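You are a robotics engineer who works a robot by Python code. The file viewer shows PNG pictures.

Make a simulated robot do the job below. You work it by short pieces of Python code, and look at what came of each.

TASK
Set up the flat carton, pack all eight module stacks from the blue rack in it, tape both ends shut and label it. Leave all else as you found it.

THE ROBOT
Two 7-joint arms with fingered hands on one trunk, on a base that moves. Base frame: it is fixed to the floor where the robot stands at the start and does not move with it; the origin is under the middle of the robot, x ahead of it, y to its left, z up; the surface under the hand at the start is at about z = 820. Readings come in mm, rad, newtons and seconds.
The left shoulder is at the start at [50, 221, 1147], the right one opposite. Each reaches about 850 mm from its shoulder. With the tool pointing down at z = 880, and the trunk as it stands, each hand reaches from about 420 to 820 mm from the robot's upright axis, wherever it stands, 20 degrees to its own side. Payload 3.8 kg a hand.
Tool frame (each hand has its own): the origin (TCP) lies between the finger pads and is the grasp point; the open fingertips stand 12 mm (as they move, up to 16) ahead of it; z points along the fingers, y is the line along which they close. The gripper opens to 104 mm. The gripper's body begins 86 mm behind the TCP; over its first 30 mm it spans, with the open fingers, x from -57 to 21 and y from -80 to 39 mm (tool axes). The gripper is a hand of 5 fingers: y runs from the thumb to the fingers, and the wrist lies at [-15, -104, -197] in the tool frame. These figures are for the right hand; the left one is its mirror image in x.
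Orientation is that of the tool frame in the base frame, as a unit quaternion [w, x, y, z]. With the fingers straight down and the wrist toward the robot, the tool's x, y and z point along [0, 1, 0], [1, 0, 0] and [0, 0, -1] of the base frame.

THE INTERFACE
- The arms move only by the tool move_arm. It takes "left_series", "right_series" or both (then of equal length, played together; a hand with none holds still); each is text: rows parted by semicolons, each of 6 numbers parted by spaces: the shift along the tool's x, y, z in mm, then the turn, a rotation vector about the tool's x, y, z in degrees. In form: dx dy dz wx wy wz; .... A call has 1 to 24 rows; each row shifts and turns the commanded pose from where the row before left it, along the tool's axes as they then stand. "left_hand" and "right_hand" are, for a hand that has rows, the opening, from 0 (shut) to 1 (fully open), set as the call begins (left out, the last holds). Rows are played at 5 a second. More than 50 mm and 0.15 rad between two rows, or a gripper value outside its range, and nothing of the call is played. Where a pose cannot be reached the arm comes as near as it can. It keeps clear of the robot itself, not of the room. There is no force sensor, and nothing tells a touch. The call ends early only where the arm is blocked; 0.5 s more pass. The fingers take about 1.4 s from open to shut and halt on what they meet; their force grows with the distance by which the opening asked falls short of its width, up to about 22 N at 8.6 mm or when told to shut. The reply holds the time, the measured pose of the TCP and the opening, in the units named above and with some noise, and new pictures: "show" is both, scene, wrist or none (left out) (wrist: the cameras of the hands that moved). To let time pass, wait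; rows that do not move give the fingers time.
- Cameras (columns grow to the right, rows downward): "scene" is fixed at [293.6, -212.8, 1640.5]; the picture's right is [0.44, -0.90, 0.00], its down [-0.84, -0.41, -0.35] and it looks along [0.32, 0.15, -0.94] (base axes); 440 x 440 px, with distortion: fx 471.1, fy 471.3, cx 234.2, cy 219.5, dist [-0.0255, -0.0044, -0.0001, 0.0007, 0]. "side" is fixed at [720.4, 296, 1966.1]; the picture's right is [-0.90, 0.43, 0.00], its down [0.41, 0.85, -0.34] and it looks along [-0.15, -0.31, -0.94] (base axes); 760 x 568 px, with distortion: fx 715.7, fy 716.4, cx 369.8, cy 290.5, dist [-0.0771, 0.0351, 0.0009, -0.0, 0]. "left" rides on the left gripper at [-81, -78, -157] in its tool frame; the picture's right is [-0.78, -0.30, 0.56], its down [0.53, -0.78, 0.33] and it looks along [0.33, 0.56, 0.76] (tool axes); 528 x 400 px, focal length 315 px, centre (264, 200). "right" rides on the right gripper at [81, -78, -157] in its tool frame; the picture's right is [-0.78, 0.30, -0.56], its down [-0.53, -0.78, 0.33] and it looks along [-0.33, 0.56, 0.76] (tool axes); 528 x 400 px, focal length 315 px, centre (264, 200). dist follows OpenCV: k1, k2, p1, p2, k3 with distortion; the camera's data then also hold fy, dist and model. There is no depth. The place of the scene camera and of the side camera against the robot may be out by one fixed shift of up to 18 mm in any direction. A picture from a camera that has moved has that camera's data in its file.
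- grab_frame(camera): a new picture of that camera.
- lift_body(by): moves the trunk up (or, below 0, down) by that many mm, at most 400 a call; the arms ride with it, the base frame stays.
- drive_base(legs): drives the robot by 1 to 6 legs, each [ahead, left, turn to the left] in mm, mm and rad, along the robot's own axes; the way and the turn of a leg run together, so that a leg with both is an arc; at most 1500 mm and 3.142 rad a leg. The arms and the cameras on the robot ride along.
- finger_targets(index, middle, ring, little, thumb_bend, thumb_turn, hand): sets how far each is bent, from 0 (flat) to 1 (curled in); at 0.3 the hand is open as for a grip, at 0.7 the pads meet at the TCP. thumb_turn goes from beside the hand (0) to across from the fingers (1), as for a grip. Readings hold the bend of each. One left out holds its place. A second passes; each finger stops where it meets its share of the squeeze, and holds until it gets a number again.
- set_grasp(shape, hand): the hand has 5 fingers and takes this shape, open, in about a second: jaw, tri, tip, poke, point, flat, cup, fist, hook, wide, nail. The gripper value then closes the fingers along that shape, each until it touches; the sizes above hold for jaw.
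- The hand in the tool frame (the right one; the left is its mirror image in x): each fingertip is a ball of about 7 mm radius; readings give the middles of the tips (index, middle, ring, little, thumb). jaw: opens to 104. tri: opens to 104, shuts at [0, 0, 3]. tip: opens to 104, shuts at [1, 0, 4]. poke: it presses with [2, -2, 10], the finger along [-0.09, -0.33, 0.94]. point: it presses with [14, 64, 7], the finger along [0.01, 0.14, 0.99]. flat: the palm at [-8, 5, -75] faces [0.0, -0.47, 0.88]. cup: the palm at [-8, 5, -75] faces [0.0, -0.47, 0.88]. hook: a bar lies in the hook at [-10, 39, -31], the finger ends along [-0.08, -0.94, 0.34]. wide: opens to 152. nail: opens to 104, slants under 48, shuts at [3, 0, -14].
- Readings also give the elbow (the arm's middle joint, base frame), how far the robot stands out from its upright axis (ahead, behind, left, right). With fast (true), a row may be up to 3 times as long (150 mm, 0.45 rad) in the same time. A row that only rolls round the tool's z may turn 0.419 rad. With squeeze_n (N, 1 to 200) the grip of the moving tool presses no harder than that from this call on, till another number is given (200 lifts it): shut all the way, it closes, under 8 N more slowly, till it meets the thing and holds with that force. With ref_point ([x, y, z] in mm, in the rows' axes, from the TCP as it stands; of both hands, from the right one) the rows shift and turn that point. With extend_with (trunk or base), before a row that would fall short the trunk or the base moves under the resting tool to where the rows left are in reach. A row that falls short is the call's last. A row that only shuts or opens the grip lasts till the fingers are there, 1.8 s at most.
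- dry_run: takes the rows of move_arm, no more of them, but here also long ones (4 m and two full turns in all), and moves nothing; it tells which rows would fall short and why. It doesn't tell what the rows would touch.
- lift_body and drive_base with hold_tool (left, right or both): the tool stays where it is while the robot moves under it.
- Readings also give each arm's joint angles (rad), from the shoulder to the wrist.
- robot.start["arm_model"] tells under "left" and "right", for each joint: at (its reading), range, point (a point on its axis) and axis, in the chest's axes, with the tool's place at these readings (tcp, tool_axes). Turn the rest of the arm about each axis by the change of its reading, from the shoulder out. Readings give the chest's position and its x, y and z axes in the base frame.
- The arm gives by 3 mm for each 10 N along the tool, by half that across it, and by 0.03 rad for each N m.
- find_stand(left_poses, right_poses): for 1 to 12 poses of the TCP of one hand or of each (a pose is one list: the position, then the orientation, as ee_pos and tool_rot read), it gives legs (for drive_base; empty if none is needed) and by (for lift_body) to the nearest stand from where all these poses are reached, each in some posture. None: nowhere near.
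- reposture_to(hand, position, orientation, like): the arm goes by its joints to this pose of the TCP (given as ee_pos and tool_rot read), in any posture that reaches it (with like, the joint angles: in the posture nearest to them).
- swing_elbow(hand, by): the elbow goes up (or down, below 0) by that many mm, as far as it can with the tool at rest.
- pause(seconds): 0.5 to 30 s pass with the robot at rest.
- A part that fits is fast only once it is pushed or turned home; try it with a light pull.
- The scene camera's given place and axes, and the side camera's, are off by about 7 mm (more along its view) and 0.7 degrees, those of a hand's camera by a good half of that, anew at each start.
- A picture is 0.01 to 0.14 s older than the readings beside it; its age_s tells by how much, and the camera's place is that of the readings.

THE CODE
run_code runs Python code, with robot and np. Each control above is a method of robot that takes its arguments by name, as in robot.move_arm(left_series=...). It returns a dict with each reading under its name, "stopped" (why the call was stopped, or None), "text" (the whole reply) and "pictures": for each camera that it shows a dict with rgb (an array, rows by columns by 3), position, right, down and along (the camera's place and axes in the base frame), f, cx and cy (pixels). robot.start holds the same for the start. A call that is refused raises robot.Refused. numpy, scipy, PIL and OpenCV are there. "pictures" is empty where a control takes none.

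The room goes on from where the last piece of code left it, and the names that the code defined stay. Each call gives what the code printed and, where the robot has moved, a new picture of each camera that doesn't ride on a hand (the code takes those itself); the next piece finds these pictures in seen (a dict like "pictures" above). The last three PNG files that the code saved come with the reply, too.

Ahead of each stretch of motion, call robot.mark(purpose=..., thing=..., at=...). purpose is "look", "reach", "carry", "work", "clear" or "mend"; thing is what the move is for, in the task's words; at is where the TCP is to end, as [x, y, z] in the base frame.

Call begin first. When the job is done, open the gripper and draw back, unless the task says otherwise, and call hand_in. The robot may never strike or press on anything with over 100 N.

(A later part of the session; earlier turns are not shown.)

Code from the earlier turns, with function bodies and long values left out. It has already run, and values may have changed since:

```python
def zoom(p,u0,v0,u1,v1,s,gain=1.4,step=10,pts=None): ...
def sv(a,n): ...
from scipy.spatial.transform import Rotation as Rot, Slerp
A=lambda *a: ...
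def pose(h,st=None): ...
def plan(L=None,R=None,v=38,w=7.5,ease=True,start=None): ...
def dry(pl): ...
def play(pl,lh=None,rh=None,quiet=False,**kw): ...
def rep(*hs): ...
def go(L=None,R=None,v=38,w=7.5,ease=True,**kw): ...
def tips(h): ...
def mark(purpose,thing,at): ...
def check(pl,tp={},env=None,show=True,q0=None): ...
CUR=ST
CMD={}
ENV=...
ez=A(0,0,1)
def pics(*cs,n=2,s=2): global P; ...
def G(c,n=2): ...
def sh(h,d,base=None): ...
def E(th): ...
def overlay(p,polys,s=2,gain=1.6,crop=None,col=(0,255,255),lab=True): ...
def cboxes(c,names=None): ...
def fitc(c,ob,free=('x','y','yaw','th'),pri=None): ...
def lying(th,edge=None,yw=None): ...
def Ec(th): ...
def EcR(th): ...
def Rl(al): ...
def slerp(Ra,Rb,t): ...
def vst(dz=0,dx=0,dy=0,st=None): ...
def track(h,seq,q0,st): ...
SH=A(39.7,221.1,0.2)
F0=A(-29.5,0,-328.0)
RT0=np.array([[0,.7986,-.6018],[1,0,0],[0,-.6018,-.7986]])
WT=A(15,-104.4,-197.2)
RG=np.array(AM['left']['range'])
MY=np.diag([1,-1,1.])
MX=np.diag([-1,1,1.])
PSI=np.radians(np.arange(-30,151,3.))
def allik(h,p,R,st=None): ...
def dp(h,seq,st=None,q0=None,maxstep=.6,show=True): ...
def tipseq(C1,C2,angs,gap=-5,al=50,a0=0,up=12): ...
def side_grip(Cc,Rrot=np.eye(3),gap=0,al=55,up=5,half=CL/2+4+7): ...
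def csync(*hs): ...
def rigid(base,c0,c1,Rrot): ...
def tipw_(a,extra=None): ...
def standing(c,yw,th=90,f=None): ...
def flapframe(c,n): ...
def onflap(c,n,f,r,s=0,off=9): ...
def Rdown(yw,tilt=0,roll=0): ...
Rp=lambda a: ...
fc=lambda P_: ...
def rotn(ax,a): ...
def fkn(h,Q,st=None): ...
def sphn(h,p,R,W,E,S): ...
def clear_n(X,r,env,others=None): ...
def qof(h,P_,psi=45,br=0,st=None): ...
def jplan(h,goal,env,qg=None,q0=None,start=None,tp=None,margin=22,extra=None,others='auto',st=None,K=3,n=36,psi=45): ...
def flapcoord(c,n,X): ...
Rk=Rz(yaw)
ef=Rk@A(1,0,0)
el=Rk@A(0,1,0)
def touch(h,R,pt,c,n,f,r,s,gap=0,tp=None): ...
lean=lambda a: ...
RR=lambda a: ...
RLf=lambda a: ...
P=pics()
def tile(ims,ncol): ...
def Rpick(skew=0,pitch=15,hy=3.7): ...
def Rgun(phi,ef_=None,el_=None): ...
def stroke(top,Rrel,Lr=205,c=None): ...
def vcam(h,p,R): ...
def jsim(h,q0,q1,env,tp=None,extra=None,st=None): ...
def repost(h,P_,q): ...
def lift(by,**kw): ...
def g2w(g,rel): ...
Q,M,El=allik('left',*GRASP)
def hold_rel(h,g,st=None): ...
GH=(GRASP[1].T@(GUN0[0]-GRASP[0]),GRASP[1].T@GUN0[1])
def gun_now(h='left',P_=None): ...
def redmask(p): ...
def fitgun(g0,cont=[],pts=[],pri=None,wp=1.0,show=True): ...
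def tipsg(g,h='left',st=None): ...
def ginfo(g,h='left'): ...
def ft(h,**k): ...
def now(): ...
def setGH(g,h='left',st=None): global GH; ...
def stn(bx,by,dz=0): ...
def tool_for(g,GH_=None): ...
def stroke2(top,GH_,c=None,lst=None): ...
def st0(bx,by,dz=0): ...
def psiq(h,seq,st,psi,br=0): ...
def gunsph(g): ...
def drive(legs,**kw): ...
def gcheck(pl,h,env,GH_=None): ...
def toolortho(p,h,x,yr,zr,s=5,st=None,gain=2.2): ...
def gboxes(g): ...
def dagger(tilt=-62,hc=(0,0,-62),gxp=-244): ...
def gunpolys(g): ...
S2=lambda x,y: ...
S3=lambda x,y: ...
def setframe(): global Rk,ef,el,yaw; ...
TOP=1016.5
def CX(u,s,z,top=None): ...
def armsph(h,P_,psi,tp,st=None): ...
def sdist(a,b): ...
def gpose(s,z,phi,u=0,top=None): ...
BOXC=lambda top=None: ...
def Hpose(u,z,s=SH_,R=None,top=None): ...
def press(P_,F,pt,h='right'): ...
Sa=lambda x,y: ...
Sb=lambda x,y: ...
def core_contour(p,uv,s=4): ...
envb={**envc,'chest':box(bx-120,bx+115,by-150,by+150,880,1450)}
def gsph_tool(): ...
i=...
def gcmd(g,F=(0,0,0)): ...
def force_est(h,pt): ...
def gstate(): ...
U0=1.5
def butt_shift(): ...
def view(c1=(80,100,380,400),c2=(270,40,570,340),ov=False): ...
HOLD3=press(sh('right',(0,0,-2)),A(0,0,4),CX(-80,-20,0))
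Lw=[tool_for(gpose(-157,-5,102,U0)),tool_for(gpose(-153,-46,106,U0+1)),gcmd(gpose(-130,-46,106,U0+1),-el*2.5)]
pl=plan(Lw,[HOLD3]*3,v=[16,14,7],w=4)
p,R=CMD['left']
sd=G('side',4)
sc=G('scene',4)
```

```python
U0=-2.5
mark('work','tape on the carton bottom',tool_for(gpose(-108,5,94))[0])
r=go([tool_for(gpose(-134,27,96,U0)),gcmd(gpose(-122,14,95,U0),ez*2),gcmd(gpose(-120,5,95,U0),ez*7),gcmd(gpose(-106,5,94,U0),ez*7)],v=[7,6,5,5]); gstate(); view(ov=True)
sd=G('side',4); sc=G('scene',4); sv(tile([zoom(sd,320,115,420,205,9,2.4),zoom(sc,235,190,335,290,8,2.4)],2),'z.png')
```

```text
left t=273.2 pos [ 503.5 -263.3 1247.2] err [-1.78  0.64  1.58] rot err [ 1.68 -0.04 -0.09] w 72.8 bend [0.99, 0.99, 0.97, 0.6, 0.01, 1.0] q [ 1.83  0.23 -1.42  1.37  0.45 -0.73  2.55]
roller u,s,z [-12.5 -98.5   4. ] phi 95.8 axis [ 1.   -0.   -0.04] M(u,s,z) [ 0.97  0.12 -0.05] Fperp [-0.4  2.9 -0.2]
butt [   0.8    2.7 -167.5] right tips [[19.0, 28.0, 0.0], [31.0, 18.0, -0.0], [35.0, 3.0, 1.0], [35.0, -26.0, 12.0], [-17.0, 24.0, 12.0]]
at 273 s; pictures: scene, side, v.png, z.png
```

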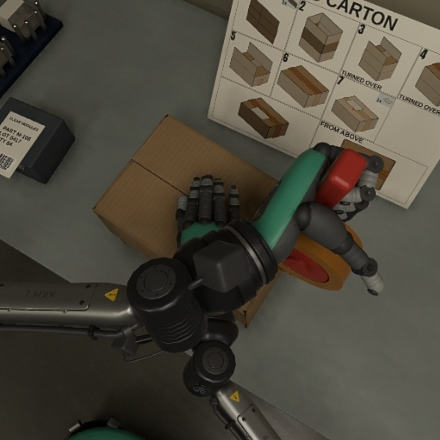

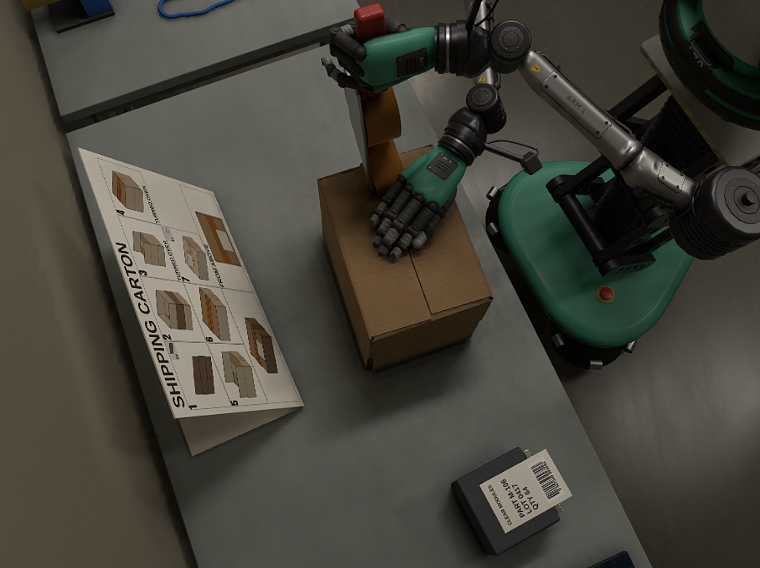

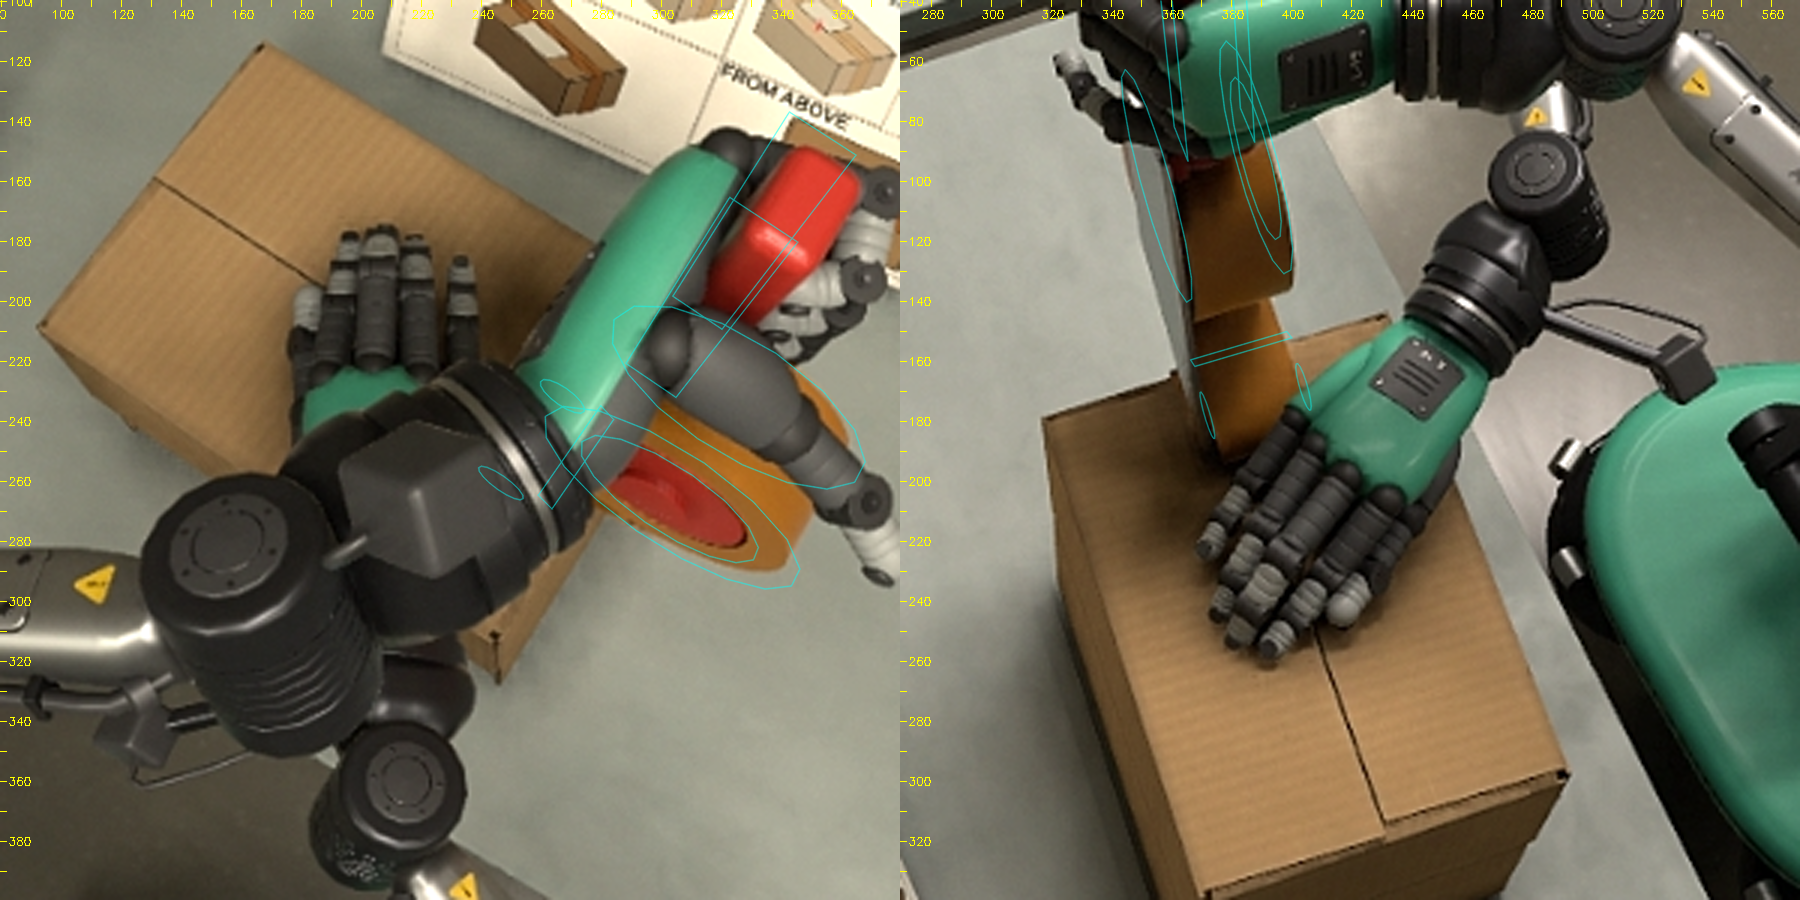

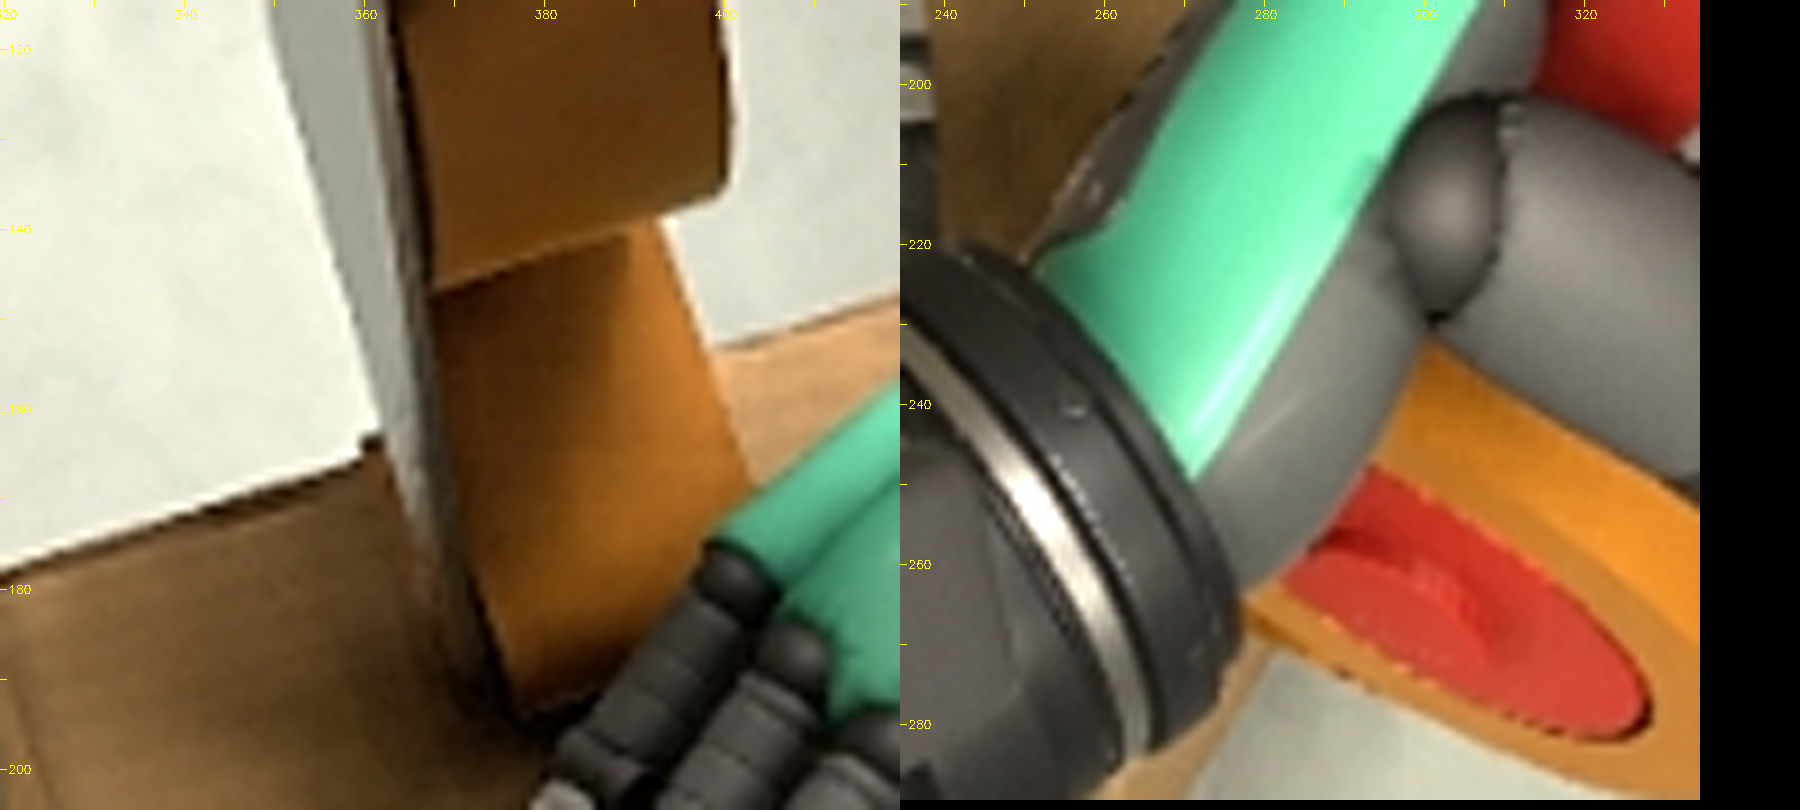

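```python
mark('work','long flaps of the carton',Hpose(-48,2)[0])
r=ft('right',thumb_turn=0.15)
tpH=np.array(CUR['right_fingertips']); tpH[1]=[-11,66,3]
H2=Hpose(-49,1,18)
r=go(R=[Hpose(28,26,20),Hpose(-45,24,20),press(H2,A(0,0,6),CX(-49,18,0))],v=[14,22,9]); gstate(); view()
```

```text
None []
right t=274.5 pos [476.9 -56.3 974.1] err [-2.15  0.65 17.79] rot err [ 0.87 -2.89  0.06] w 28.2 bend [0.24, 0.24, 0.26, 0.28, 0.72, 0.33] q [ 1.39  0.55 -1.45  1.7   0.09 -0.7   1.27]
[[3.0, 66.0, -1.0], [-12.0, 69.0, 2.0], [-25.0, 65.0, -1.0], [-48.0, 58.0, -20.0], [29.0, 51.0, -32.0]]
right t=277.4 pos [394.9 -43.1 974.5] err [-1.19  0.13  9.58] rot err [ 0.44 -1.37 -0.02] w 25.4 bend [0.25, 0.25, 0.26, 0.3, 0.73, 0.37] q [ 1.31  0.61 -1.44  2.01 -0.03 -0.92  1.34]
roller u,s,z [ -8.9 -98.7   3.7] phi 95.7 axis [ 1.    0.   -0.03] M(u,s,z) [ 0.95  0.07 -0.03] Fperp [-0.2  2.9 -0.1]
butt [  3.2   4.1 -45.9] right tips [[-65.0, 30.0, 1.0], [-52.0, 18.0, 2.0], [-46.0, 1.0, 2.0], [-50.0, -26.0, 8.0], [-104.0, 27.0, 14.0]]
at 278 s; pictures: scene, side, v.png
```

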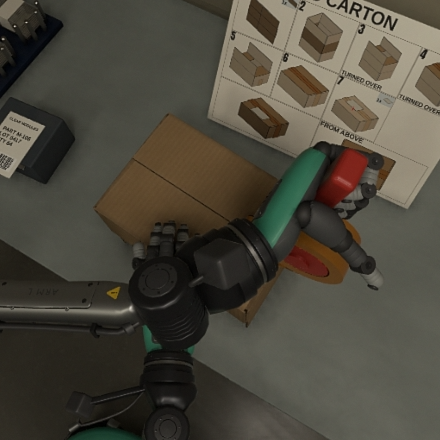

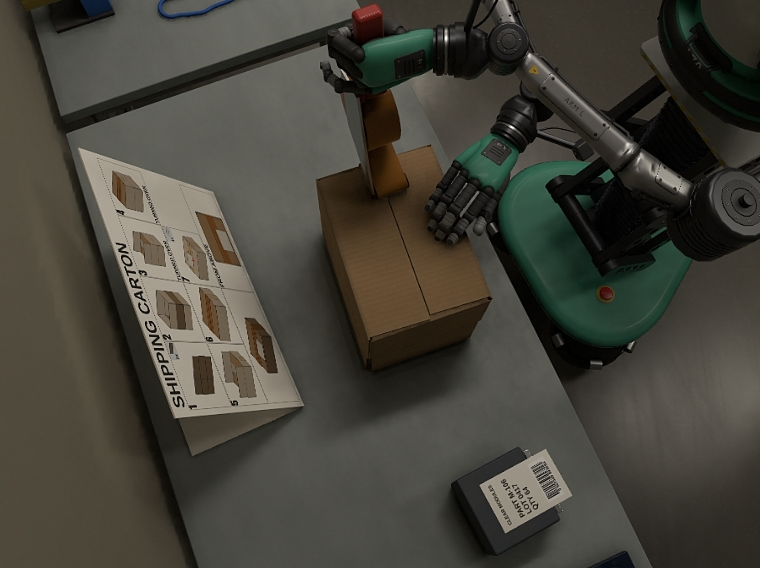

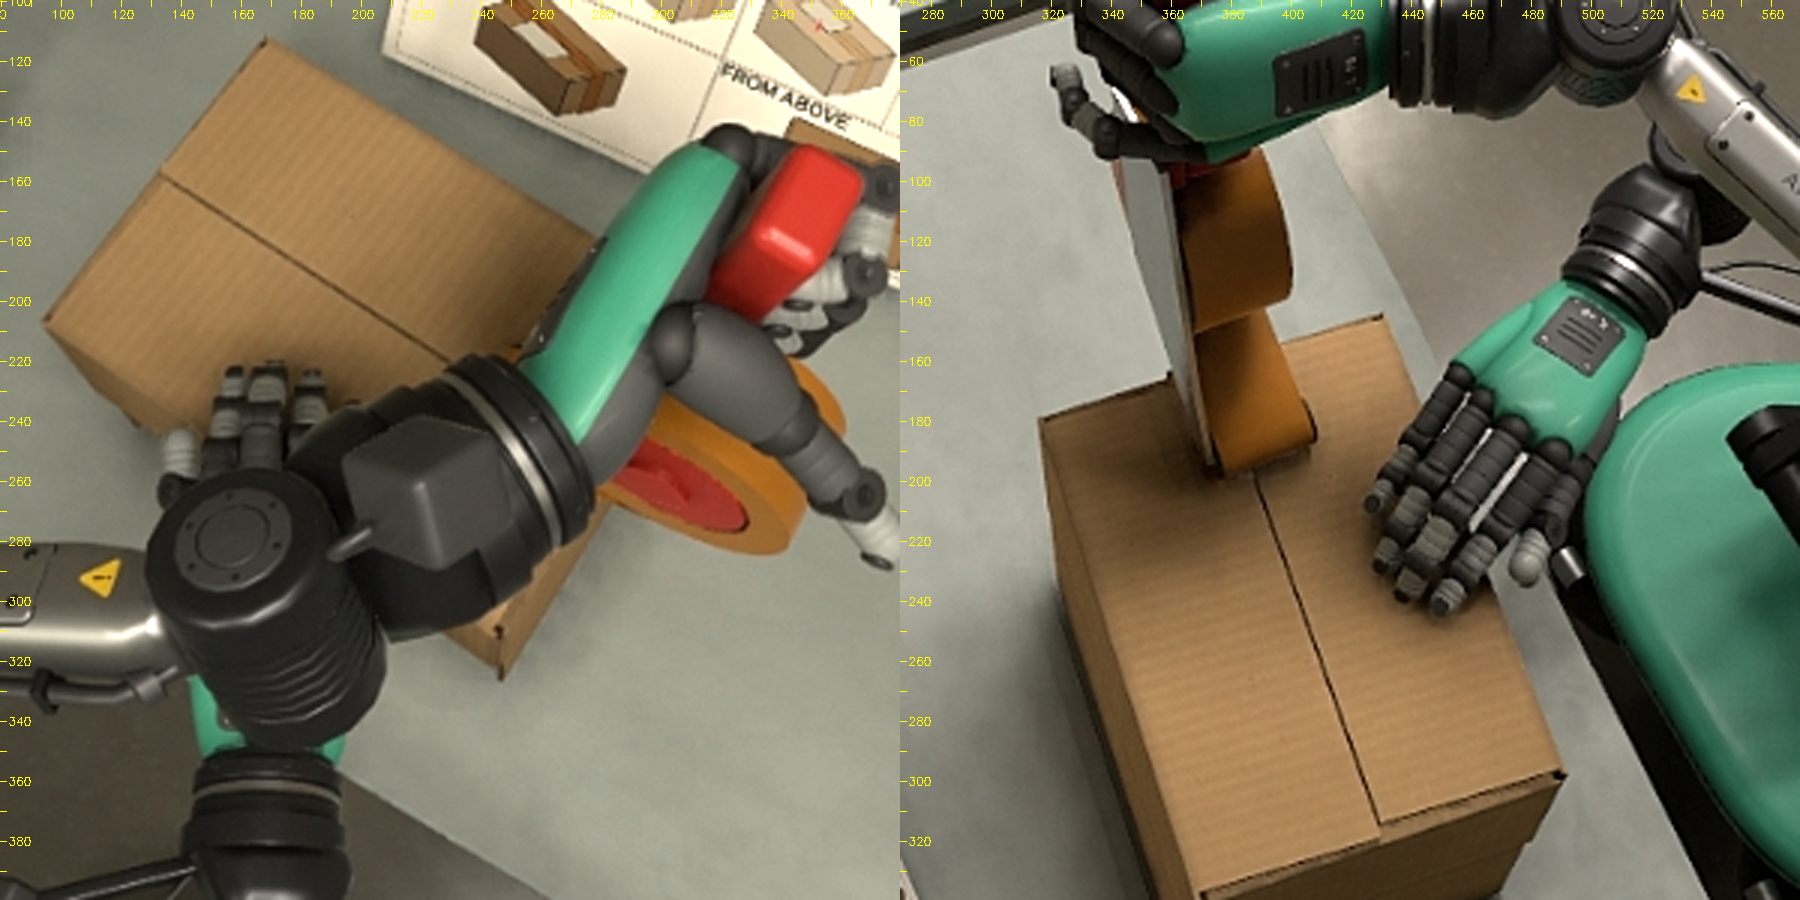

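```python
mark('work','tape on the carton bottom',tool_for(gpose(20,4,86))[0])
r=go([tool_for(gpose(-62,4,89,-3)),tool_for(gpose(20,4,86,-2))],v=10,w=2); gstate(); view((80,80,380,380),(290,100,590,400),ov=True)
```

```text
left t=281.9 pos [ 529.3 -106.6 1264.9] err [ 0.44 -0.13  0.91] rot err [ 1.13  0.36 -0.14] w 72.1 bend [0.99, 0.99, 0.98, 0.57, 0.0, 1.0] q [ 1.74  0.62 -1.3   1.55  0.55 -0.53  2.5 ]
roller u,s,z [-3.6 24.5  6.6] phi 87.1 axis [ 1.   -0.   -0.01] M(u,s,z) [ 0.62  0.3  -0.08] Fperp [-0.9  1.7 -0.9]
butt [   2.5    4.4 -207.5] right tips [[-65.0, 30.0, 1.0], [-52.0, 18.0, 1.0], [-46.0, 3.0, 1.0], [-47.0, -26.0, 11.0], [-105.0, 30.0, 17.0]]
at 282 s; pictures: scene, side, v.png
```

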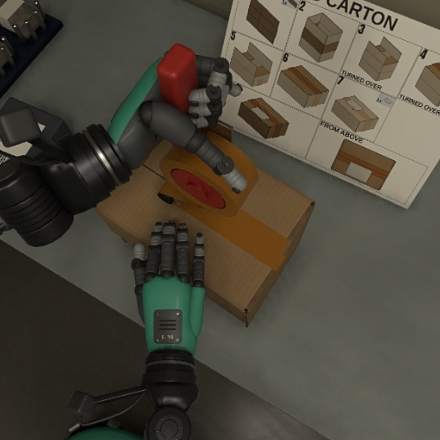

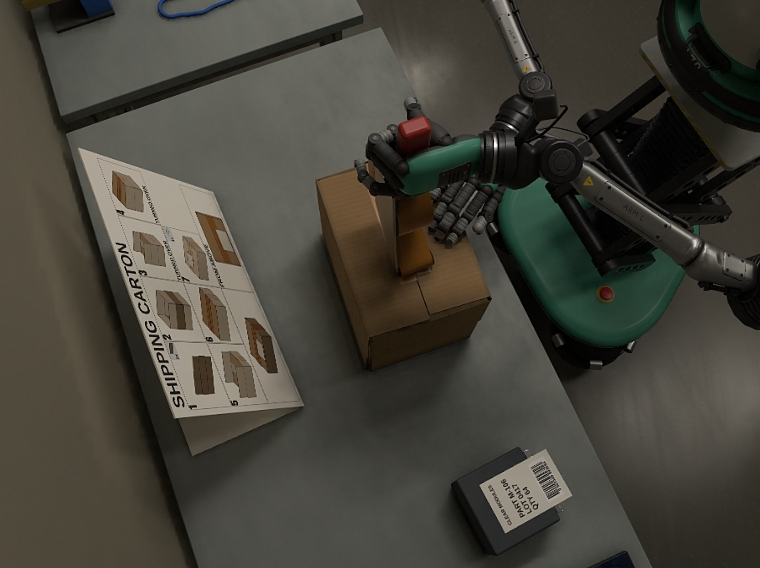

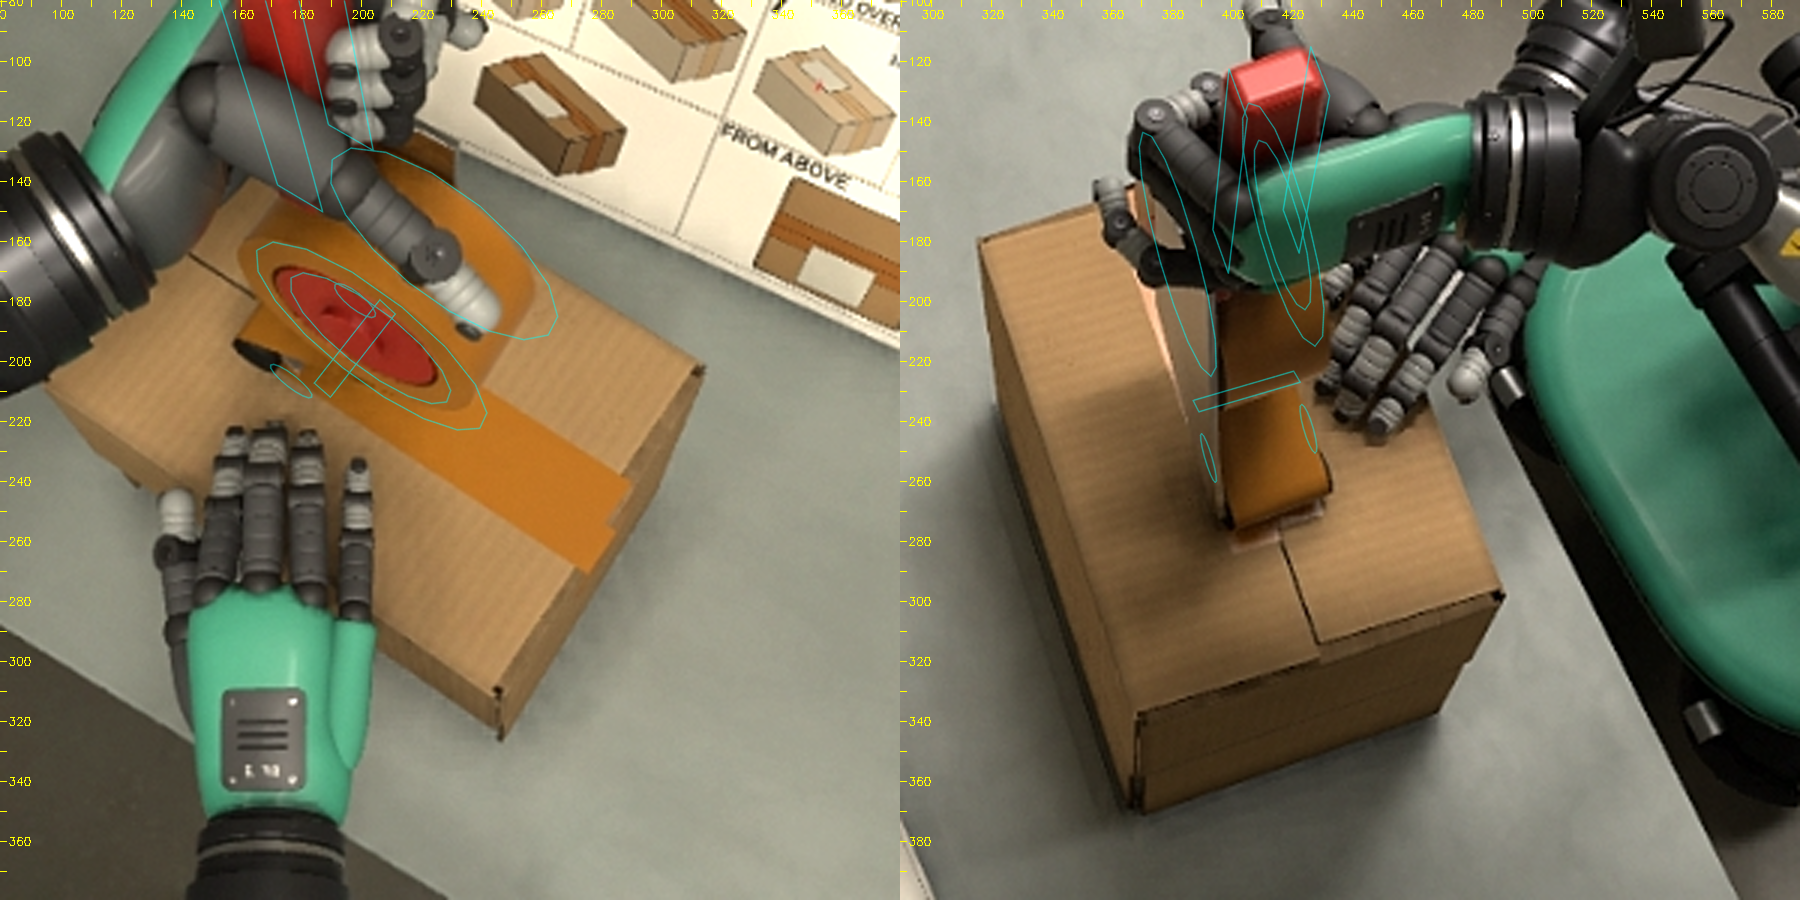

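```python
pics('scene','side','left','right')
sv(tile([zoom(P['scene'],60,60,380,330,3,1.3),zoom(P['side'],280,120,600,390,3,1.3)],2),'v.png')
sv(tile([zoom(P['left'],0,0,528,400,2,1.3),zoom(P['right'],0,0,528,400,2,1.3)],2),'w.png')
rep()
print(robot.start['text'][:1500])
```

```text
left t=281.9 pos [ 529.3 -106.6 1264.9] err [ 0.44 -0.13  0.91] rot err [ 1.13  0.36 -0.14] w 72.1 bend [0.99, 0.99, 0.98, 0.57, 0.0, 1.0] q [ 1.74  0.62 -1.3   1.55  0.55 -0.53  2.5 ]
right t=281.9 pos [396.6 -43.2 974.9] err [0.51 0.03 9.98] rot err [ 0.47 -1.73  0.14] w 29.3 bend [0.26, 0.26, 0.27, 0.28, 0.76, 0.29] q [ 1.32  0.62 -1.45  2.01 -0.04 -0.92  1.35]
time_s: 0.0
left_ee_pos: [503.4, 219.0, 949.6]
left_tool_rot: [0.0, 0.708, 0.706, 0.0]
left_width: 103.7
left_shape: jaw
left_bend: [0.3, 0.3, 0.3, 0.3, 0.3, 0.97]
left_fingertips: [[-6.4, 57.8, 3.0], [11.3, 59.4, 5.0], [28.3, 60.0, 0.4], [42.8, 56.7, -19.5], [0.4, -59.0, 2.3]]
left_joint angles: [0.579, 0.461, -0.168, 2.147, 0.419, -1.819, 0.387]
left_elbow: [189.6, 348.3, 918.9]
right_ee_pos: [515.3, -239.4, 963.7]
right_tool_rot: [0.0, 0.707, 0.707, -0.001]
right_width: 103.5
right_shape: jaw
right_bend: [0.3, 0.3, 0.3, 0.3, 0.3, 0.97]
right_fingertips: [[6.1, 57.9, 3.1], [-10.7, 59.0, 3.9], [-28.7, 58.8, -0.6], [-42.7, 56.7, -19.0], [-0.3, -59.2, 1.7]]
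right_joint angles: [0.984, 1.068, -0.698, 2.094, -2.234, 1.459, -2.351]
right_elbow: [183.6, -466.4, 1060.8]
trunk travel left (down, up): [-225.0, 231.0]
robot x, y, heading: [1.8, 0.3, -0.001]
stands out: [592.0, 316.0, 417.0, 546.0]
chest position: [12.2, 0.4, 1152.1]
chest axes: [[0.99, 0.0, -0.1411], [0.0, 1.0, 0.0], [0.1411, 0.0, 0.99]]
at 282 s; pictures: left.png, right.png, v.png
```

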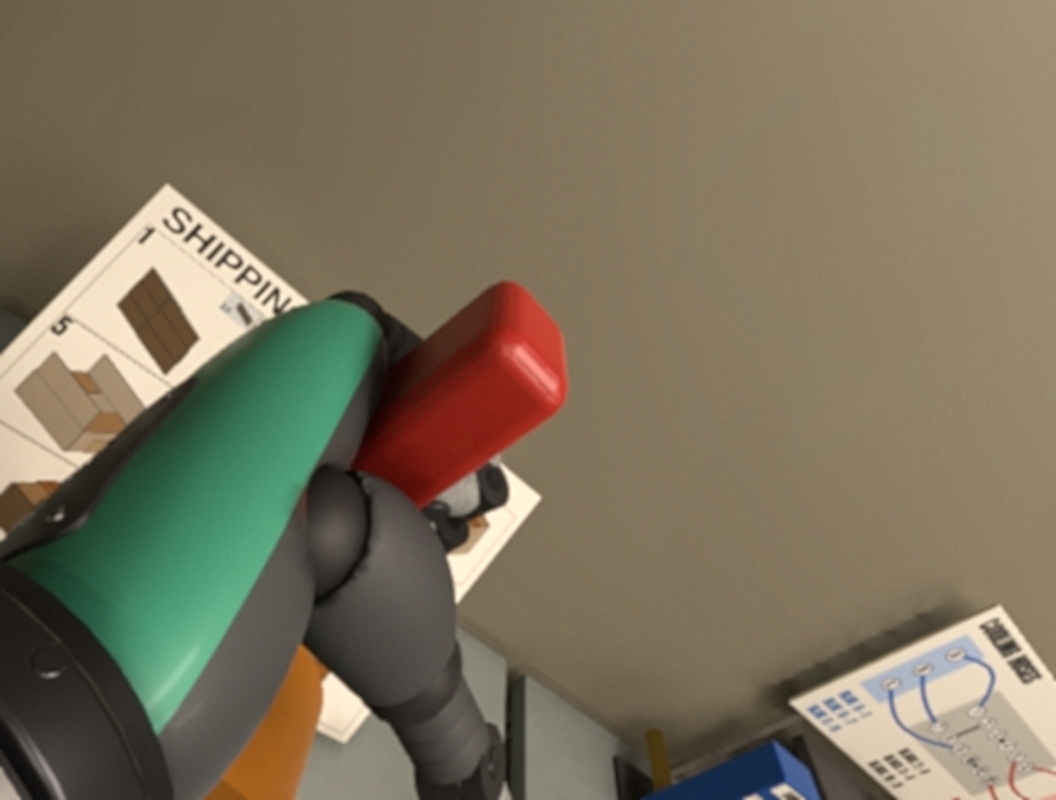

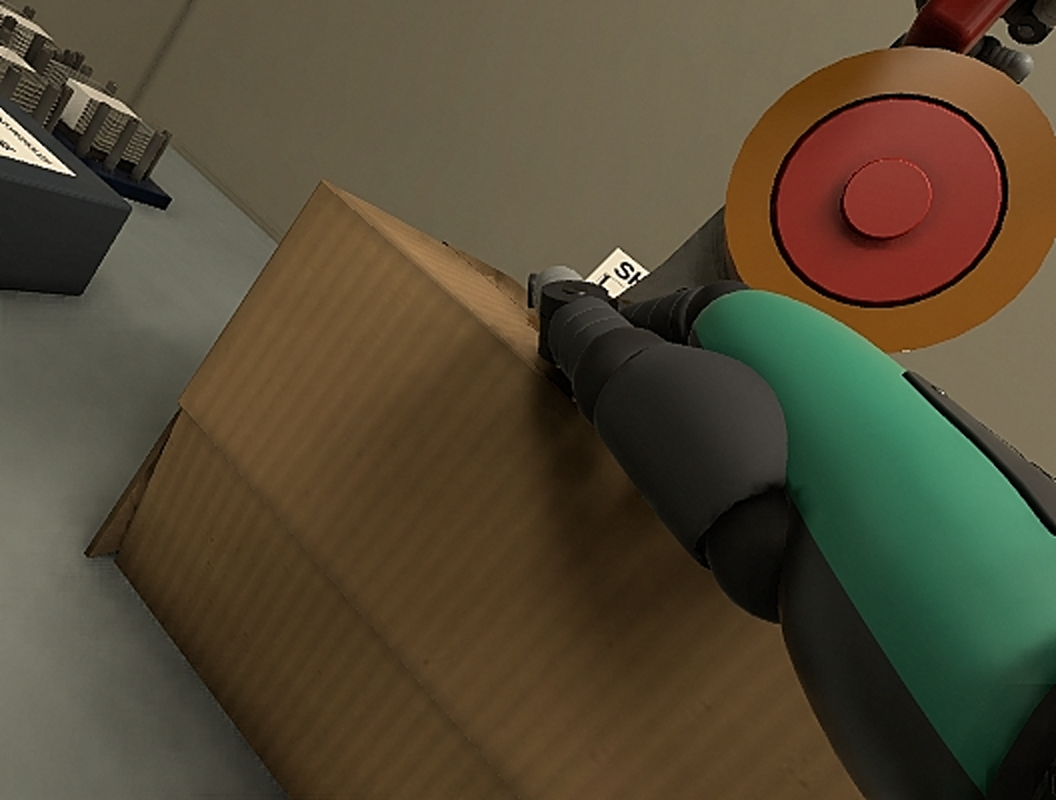

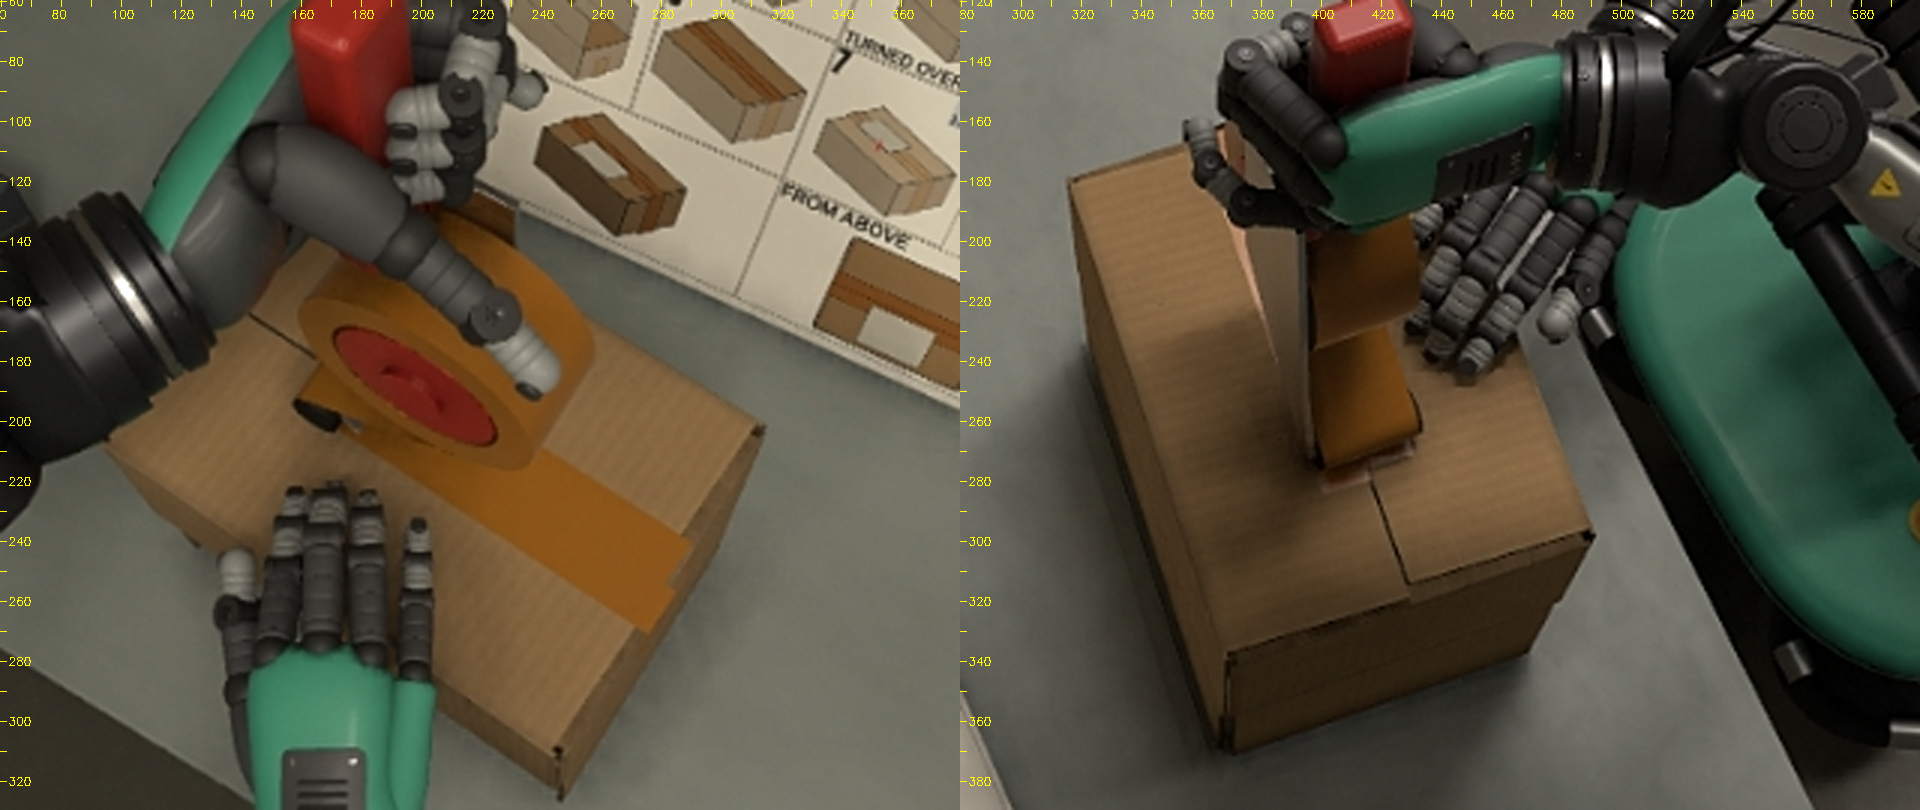

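```python
cs=core_contour(P['scene'],(190,180)); cr=core_contour(P['right'],(410,100))
g0=gun_now()
g1=fitgun(g0,[(P['scene'],cs),(P['right'],cr)],[(P['scene'],A(0,0,26),165,197),(P['side'],A(0,0,26),432,260),(P['side'],A(0,0,-24),399,272)],wp=.6)
print(Rk.T@(g1[0]-CX(0,0,0)))
sv(tile([overlay(P['scene'],gunpolys(g1),6,1.5,(130,100,280,250)),overlay(P['side'],gunpolys(g1),6,1.5,(340,160,490,310)),overlay(P['right'],gunpolys(g1),3,1.5,(228,0,528,300))],3),'v.png')
```

```text
gun fit cost 14.48 roller [ 502.1    0.8 1028.1] turn (gun axes) [-3.8  1.9 -9.1]
[-1.44 53.85 11.57]
at 282 s; pictures: none, as the robot has not moved
```

View /workdir/runs/start0/v.png

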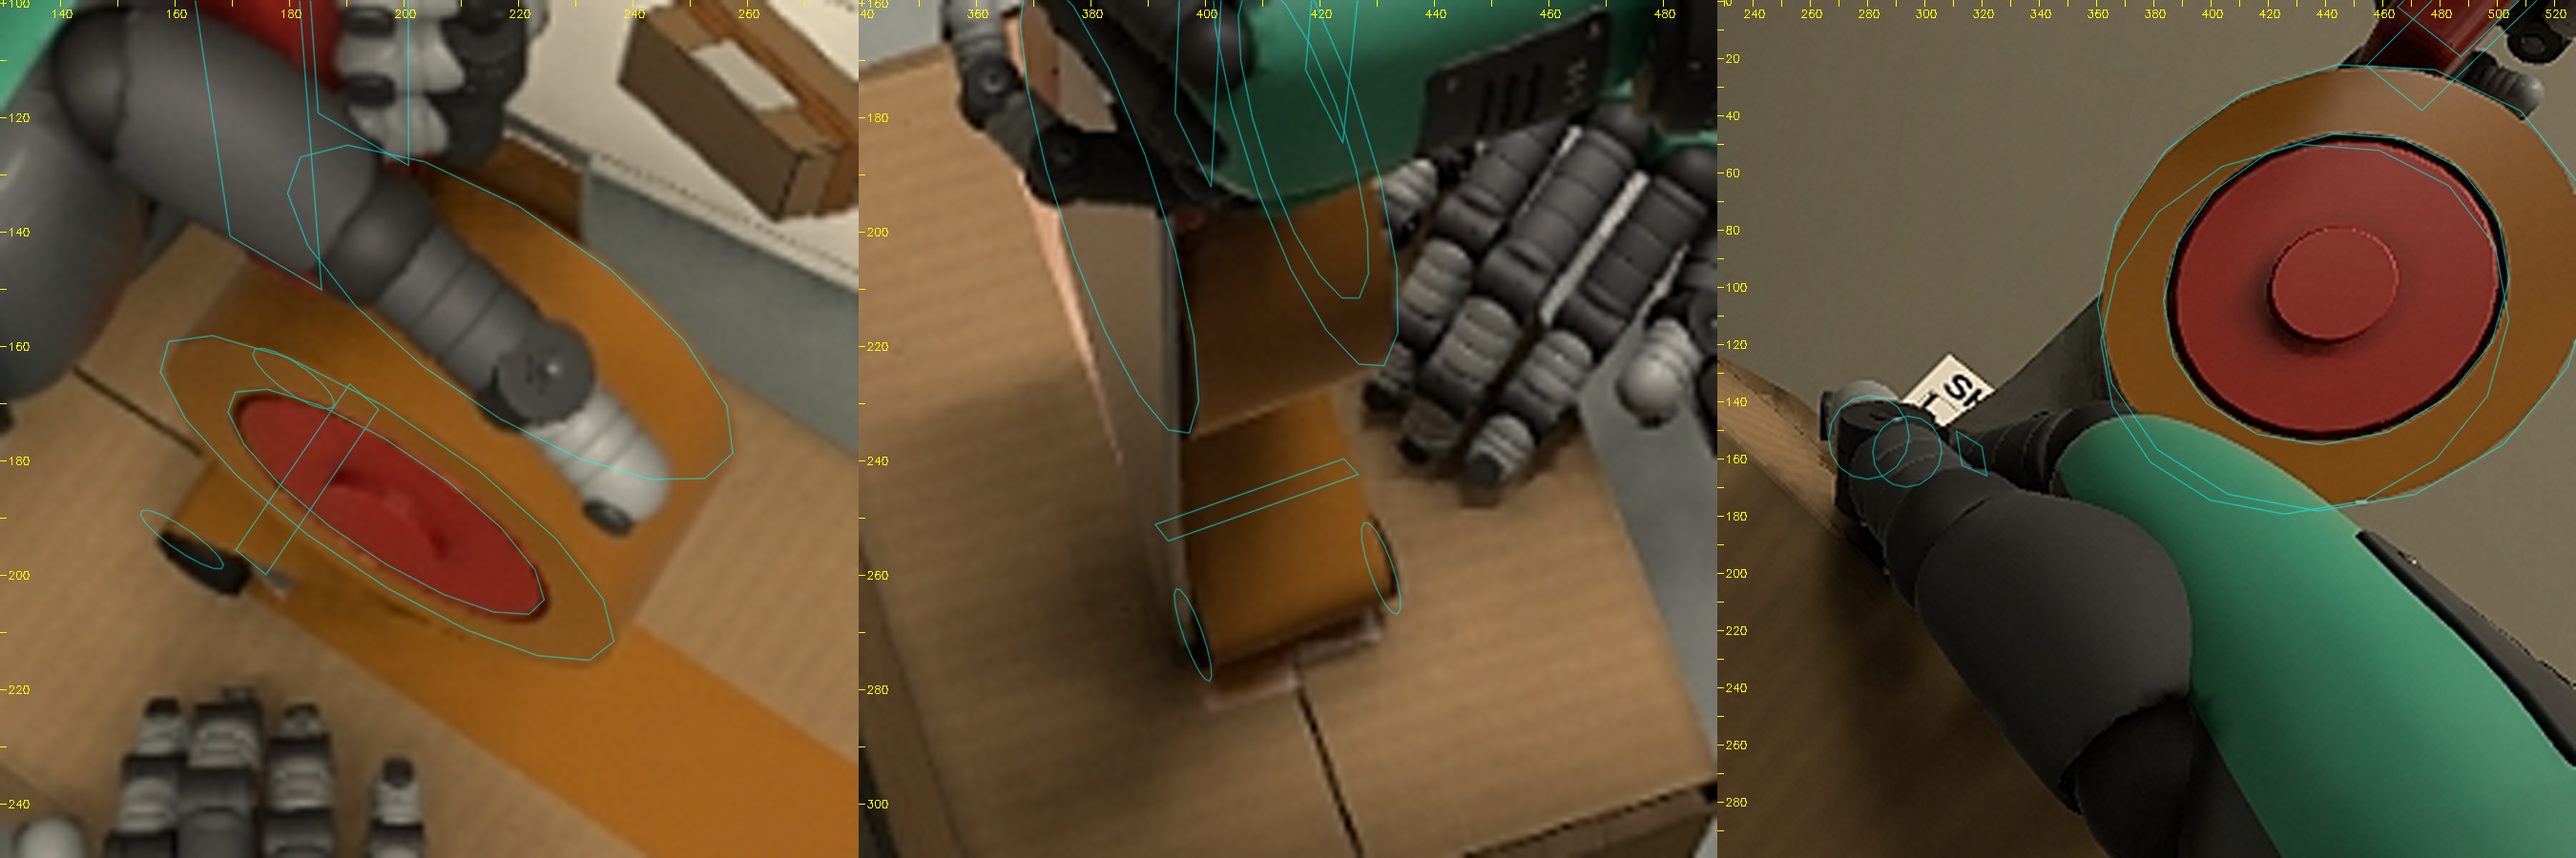

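```python
g1=fitgun(g0,[(P['scene'],cs),(P['right'],cr[::3])],[(P['scene'],A(0,0,27),165.3,198.5),(P['side'],A(0,0,27),432,260),(P['side'],A(0,0,-25),399,272),(P['scene'],A(-16,21,26),178,201)],wp=1.,pri=lambda g:A((g[0][2]-TOP-6)*.5))
print(Rk.T@(g1[0]-CX(0,0,0)))
GHold=GH
setGH(g1); gstate(); ginfo(g1)
print('cmd roller',Rk.T@(gun_now(P_=CMD['left'])[0]-CX(0,0,0)))
for s,z,ph in [(50,5,94),(120,5,85),(138,3,65),(146,-10,45),(146,-45,40),(146,-45,30),(150,-75,45),(160,-75,65)]:
    T=tool_for(gpose(s,z,ph)); print(s,z,ph,T[0].round(),[ (ps,psiq('left',[T],CUR,ps,1)[0]) for ps in (30,60,90,110)])
print(CUR['left_elbow'])
Q,M,El=allik('left',*pose('left')); i=np.linalg.norm(El-CUR['left_elbow'],axis=1).argmin(); print(np.degrees(PSI[i]),Q[i])
print(RG)
```

```text
gun fit cost 19.77 roller [ 501.1   -5.2 1023.8] turn (gun axes) [-4.3  2.1 -5.5]
[-1.55 47.68  7.28]
roller u,s,z [-1.6 47.7  7.3] phi 92.7 axis [1.   0.07 0.03] M(u,s,z) [ 0.62  0.3  -0.08] Fperp [-0.9  1.7 -0.7]
handle front [ 77.  -8. -71.] butt [-52.  -9. -72.] gx [1.   0.01 0.01] gy [-0.   -0.48  0.88] gz [ 0.01 -0.88 -0.48]
tips in gun frame [[-249.0, 42.0, -9.0], [-234.0, 44.0, -6.0], [-222.0, 44.0, 1.0], [-207.0, 55.0, -58.0], [-211.0, 112.0, 30.0]]
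cmd roller [-0.05 43.15  4.26]
Traceback (most recent call last):
  File "code154", line 7, in <module>
    T=tool_for(gpose(s,z,ph)); print(s,z,ph,T[0].round(),[ (ps,psiq('left',[T],CUR,ps,1)[0]) for ps in (30,60,90,110)])
                                                               ~~~~^^^^^^^^^^^^^^^^^^^^^
  File "code107", line 6, in psiq
    Q,M,El=allik(h,*P_,st); i=np.abs(PSI-np.radians(psi)).argmin(); o.append((round(float(M[i,br]),2),Q[i,br,4:].round(1).tolist()))
           ~~~~~^^^^^^^^^^
ValueError: matmul: Input operand 0 does not have enough dimensions (has 0, gufunc core with signature (n?,k),(k,m?)->(n?,m?) requires 1)
at 282 s; pictures: none, as the robot has not moved
```

```python
print(SH,U0,F0,RT0,WT,MY,MX,PSI[:3])
U0=A(29.66,0,-292.0); F0=A(-29.5,0,-328.0); SH=A(39.7,221.1,0.2)
for s,z,ph in [(50,5,94),(120,5,85),(138,3,65),(146,-10,45),(146,-45,40),(146,-45,30),(150,-75,45),(160,-75,65)]:
    T=tool_for(gpose(s,z,ph)); print(s,z,ph,T[0].round(),[ (ps,psiq('left',[T],CUR,ps,1)[0]) for ps in (30,60,90,110)])
print(CUR['left_elbow'])
Q,M,El=allik('left',*pose('left')); i=np.linalg.norm(El-CUR['left_elbow'],axis=1).argmin(); print(np.degrees(PSI[i]),Q[i])
print(RG)
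```

```text
[ 39.7 221.1   0.2] -2.5 [ -29.5    0.  -328. ] [[ 0.   0.8 -0.6]
 [ 1.   0.   0. ]
 [ 0.  -0.6 -0.8]] [  15.  -104.4 -197.2] [[ 1.  0.  0.]
 [ 0. -1.  0.]
 [ 0.  0.  1.]] [[-1.  0.  0.]
 [ 0.  1.  0.]
 [ 0.  0.  1.]] [-0.52 -0.47 -0.42]
50 5 94 [ 529. -113. 1259.] [(30, (0.34, [-2.5, 0.9, -1.6])), (60, (0.47, [-2.4, 0.7, -1.2])), (90, (0.46, [-2.4, 0.4, -0.8])), (110, (0.22, [-2.6, 0.3, -0.2]))]
120 5 85 [ 545.   -6. 1273.] [(30, (0.7, [-2.2, 0.7, -1.6])), (60, (0.88, [-2.0, 0.5, -1.4])), (90, (0.84, [-2.0, 0.2, -0.9])), (110, (0.44, [2.2, 0.1, 1.5]))]
138 3 65 [ 560.  101. 1278.] [(30, (0.9, [-1.7, 0.5, -1.7])), (60, (0.9, [-1.2, 0.2, -1.8])), (90, (0.21, [0.9, 0.2, 2.8])), (110, (0.24, [1.5, 0.4, 2.5]))]
146 -10 45 [ 574.  195. 1242.] [(30, (0.76, [-1.1, 0.4, -2.0])), (60, (0.31, [0.0, 0.3, -2.7])), (90, (0.11, [1.1, 0.4, 2.9])), (110, (0.2, [1.5, 0.6, 2.8]))]
146 -45 40 [ 577.  215. 1196.] [(30, (0.71, [-0.8, 0.4, -2.2])), (60, (0.09, [0.3, 0.3, -2.9])), (90, (0.11, [1.2, 0.5, 2.9])), (110, (0.18, [1.5, 0.7, 2.8]))]
146 -45 30 [ 582.  251. 1170.] [(30, (0.61, [-0.5, 0.4, -2.3])), (60, (0.06, [0.5, 0.4, -2.9])), (90, (-0.01, [1.2, 0.6, 3.0])), (110, (0.03, [1.6, 0.8, 3.0]))]
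150 -75 45 [ 575.  199. 1177.] [(30, (0.73, [-0.9, 0.4, -2.3])), (60, (0.04, [0.2, 0.3, -3.0])), (90, (0.18, [1.1, 0.5, 2.8])), (110, (0.26, [1.5, 0.7, 2.7]))]
160 -75 65 [ 564.  123. 1200.] [(30, (0.88, [-1.5, 0.5, -2.0])), (60, (0.56, [-0.6, 0.2, -2.4])), (90, (0.4, [1.0, 0.3, 2.6])), (110, (0.25, [1.5, 0.5, 2.4]))]
[142.8, 266.6, 1159.9]
84.0 [[ 1.72  0.61 -1.27  1.55  0.57 -0.53  2.46]
 [ 1.72  0.61 -1.27  1.55 -2.58  0.53 -0.68]]
[[-1.15  2.97]
 [-0.4   2.57]
 [-2.57  2.57]
 [ 0.03  2.51]
 [-2.86  2.86]
 [-2.01  2.01]
 [-3.    3.  ]]
at 282 s; pictures: none, as the robot has not moved
```

```python
ES,EZ=133.5,-4.0   # left edge of the carton top
def edgepose(th,phi,F=5,z=None,pen=2.0,u=-1.5,soft=5.0):
    n=np.cos(np.radians(th))*el+np.sin(np.radians(th))*ez
    c=CX(u,ES,EZ)+n*(12-pen) if z is None else CX(u,ES+12-pen,z)
    Rg=Rgun(phi); fp=F*np.sin(np.radians(phi+6.5-th))
    a=-np.degrees(max(0,fp-1.1)*soft/245)   # pre-turn about the grip against the give of the fingers
    gc=c+Rg@A(-244,28,0); Rr_=Rot.from_rotvec(-ef*np.radians(-a)).as_matrix()
    g=(gc+Rr_@(c-gc),Rr_@Rg)
    return press(tool_for(g),n*F*A(1,1,0),c,'left')
for th,ph in [(90,90),(45,65),(0,42)]:
    T=edgepose(th,ph); g=gun_now(P_=T); print(th,ph,(Rk.T@(g[0]-CX(0,0,0))).round(1),np.degrees(np.arctan2(-(Rk.T@g[1])[2,0],-(Rk.T@g[1])[1,0])).round(1))
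W=[tool_for(gpose(120,4,90,-1)),edgepose(90,88),edgepose(68,77),edgepose(45,65),edgepose(22,53),edgepose(0,42),edgepose(0,40,z=-46)]
pl=plan(L=W,v=22,w=5); print(len(pl['left'])); print(dry(pl))
print(list(ENV.keys()))
o=check(pl,env={**ENV,'carton':BOXC()})
print(np.array(o['left'])[::2])
print(force_est('right',tips('right')[1]))
```

```text
90 90 [ -1.5 133.5   6. ] 90.0
45 65 [ -3.6 128.5   7.7] 62.5
0 42 [ -5.9 127.7   9. ] 37.8
19
every row is in reach
['table', 'disp', 'board', 'gun', 'rack']
left 19 rows, ik err 0.3 q [ 1.97  0.91 -2.18  1.19  1.5   0.68  2.85] {}
hand-hand 159 at row 0
[[ 1.73  0.65 -1.3   1.55  0.56 -0.49  2.5 ]
 [ 1.86  0.75 -1.48  1.52  0.75 -0.33  2.45]
 [ 2.07  0.81 -1.78  1.47  1.03 -0.12  2.38]
 [ 2.12  0.85 -1.87  1.44  1.17  0.01  2.39]
 [ 2.18  0.87 -2.01  1.4   1.28  0.17  2.48]
 [ 2.19  0.89 -2.09  1.36  1.32  0.3   2.61]
 [ 2.16  0.91 -2.14  1.31  1.37  0.42  2.72]
 [ 2.12  0.92 -2.18  1.25  1.41  0.53  2.84]
 [ 2.04  0.92 -2.18  1.21  1.47  0.62  2.88]
 [ 1.97  0.91 -2.18  1.19  1.5   0.68  2.85]]
(array([ 0.27, -1.01,  0.08]), array([0.41, 0.41, 3.82]))
at 282 s; pictures: scene, side
```

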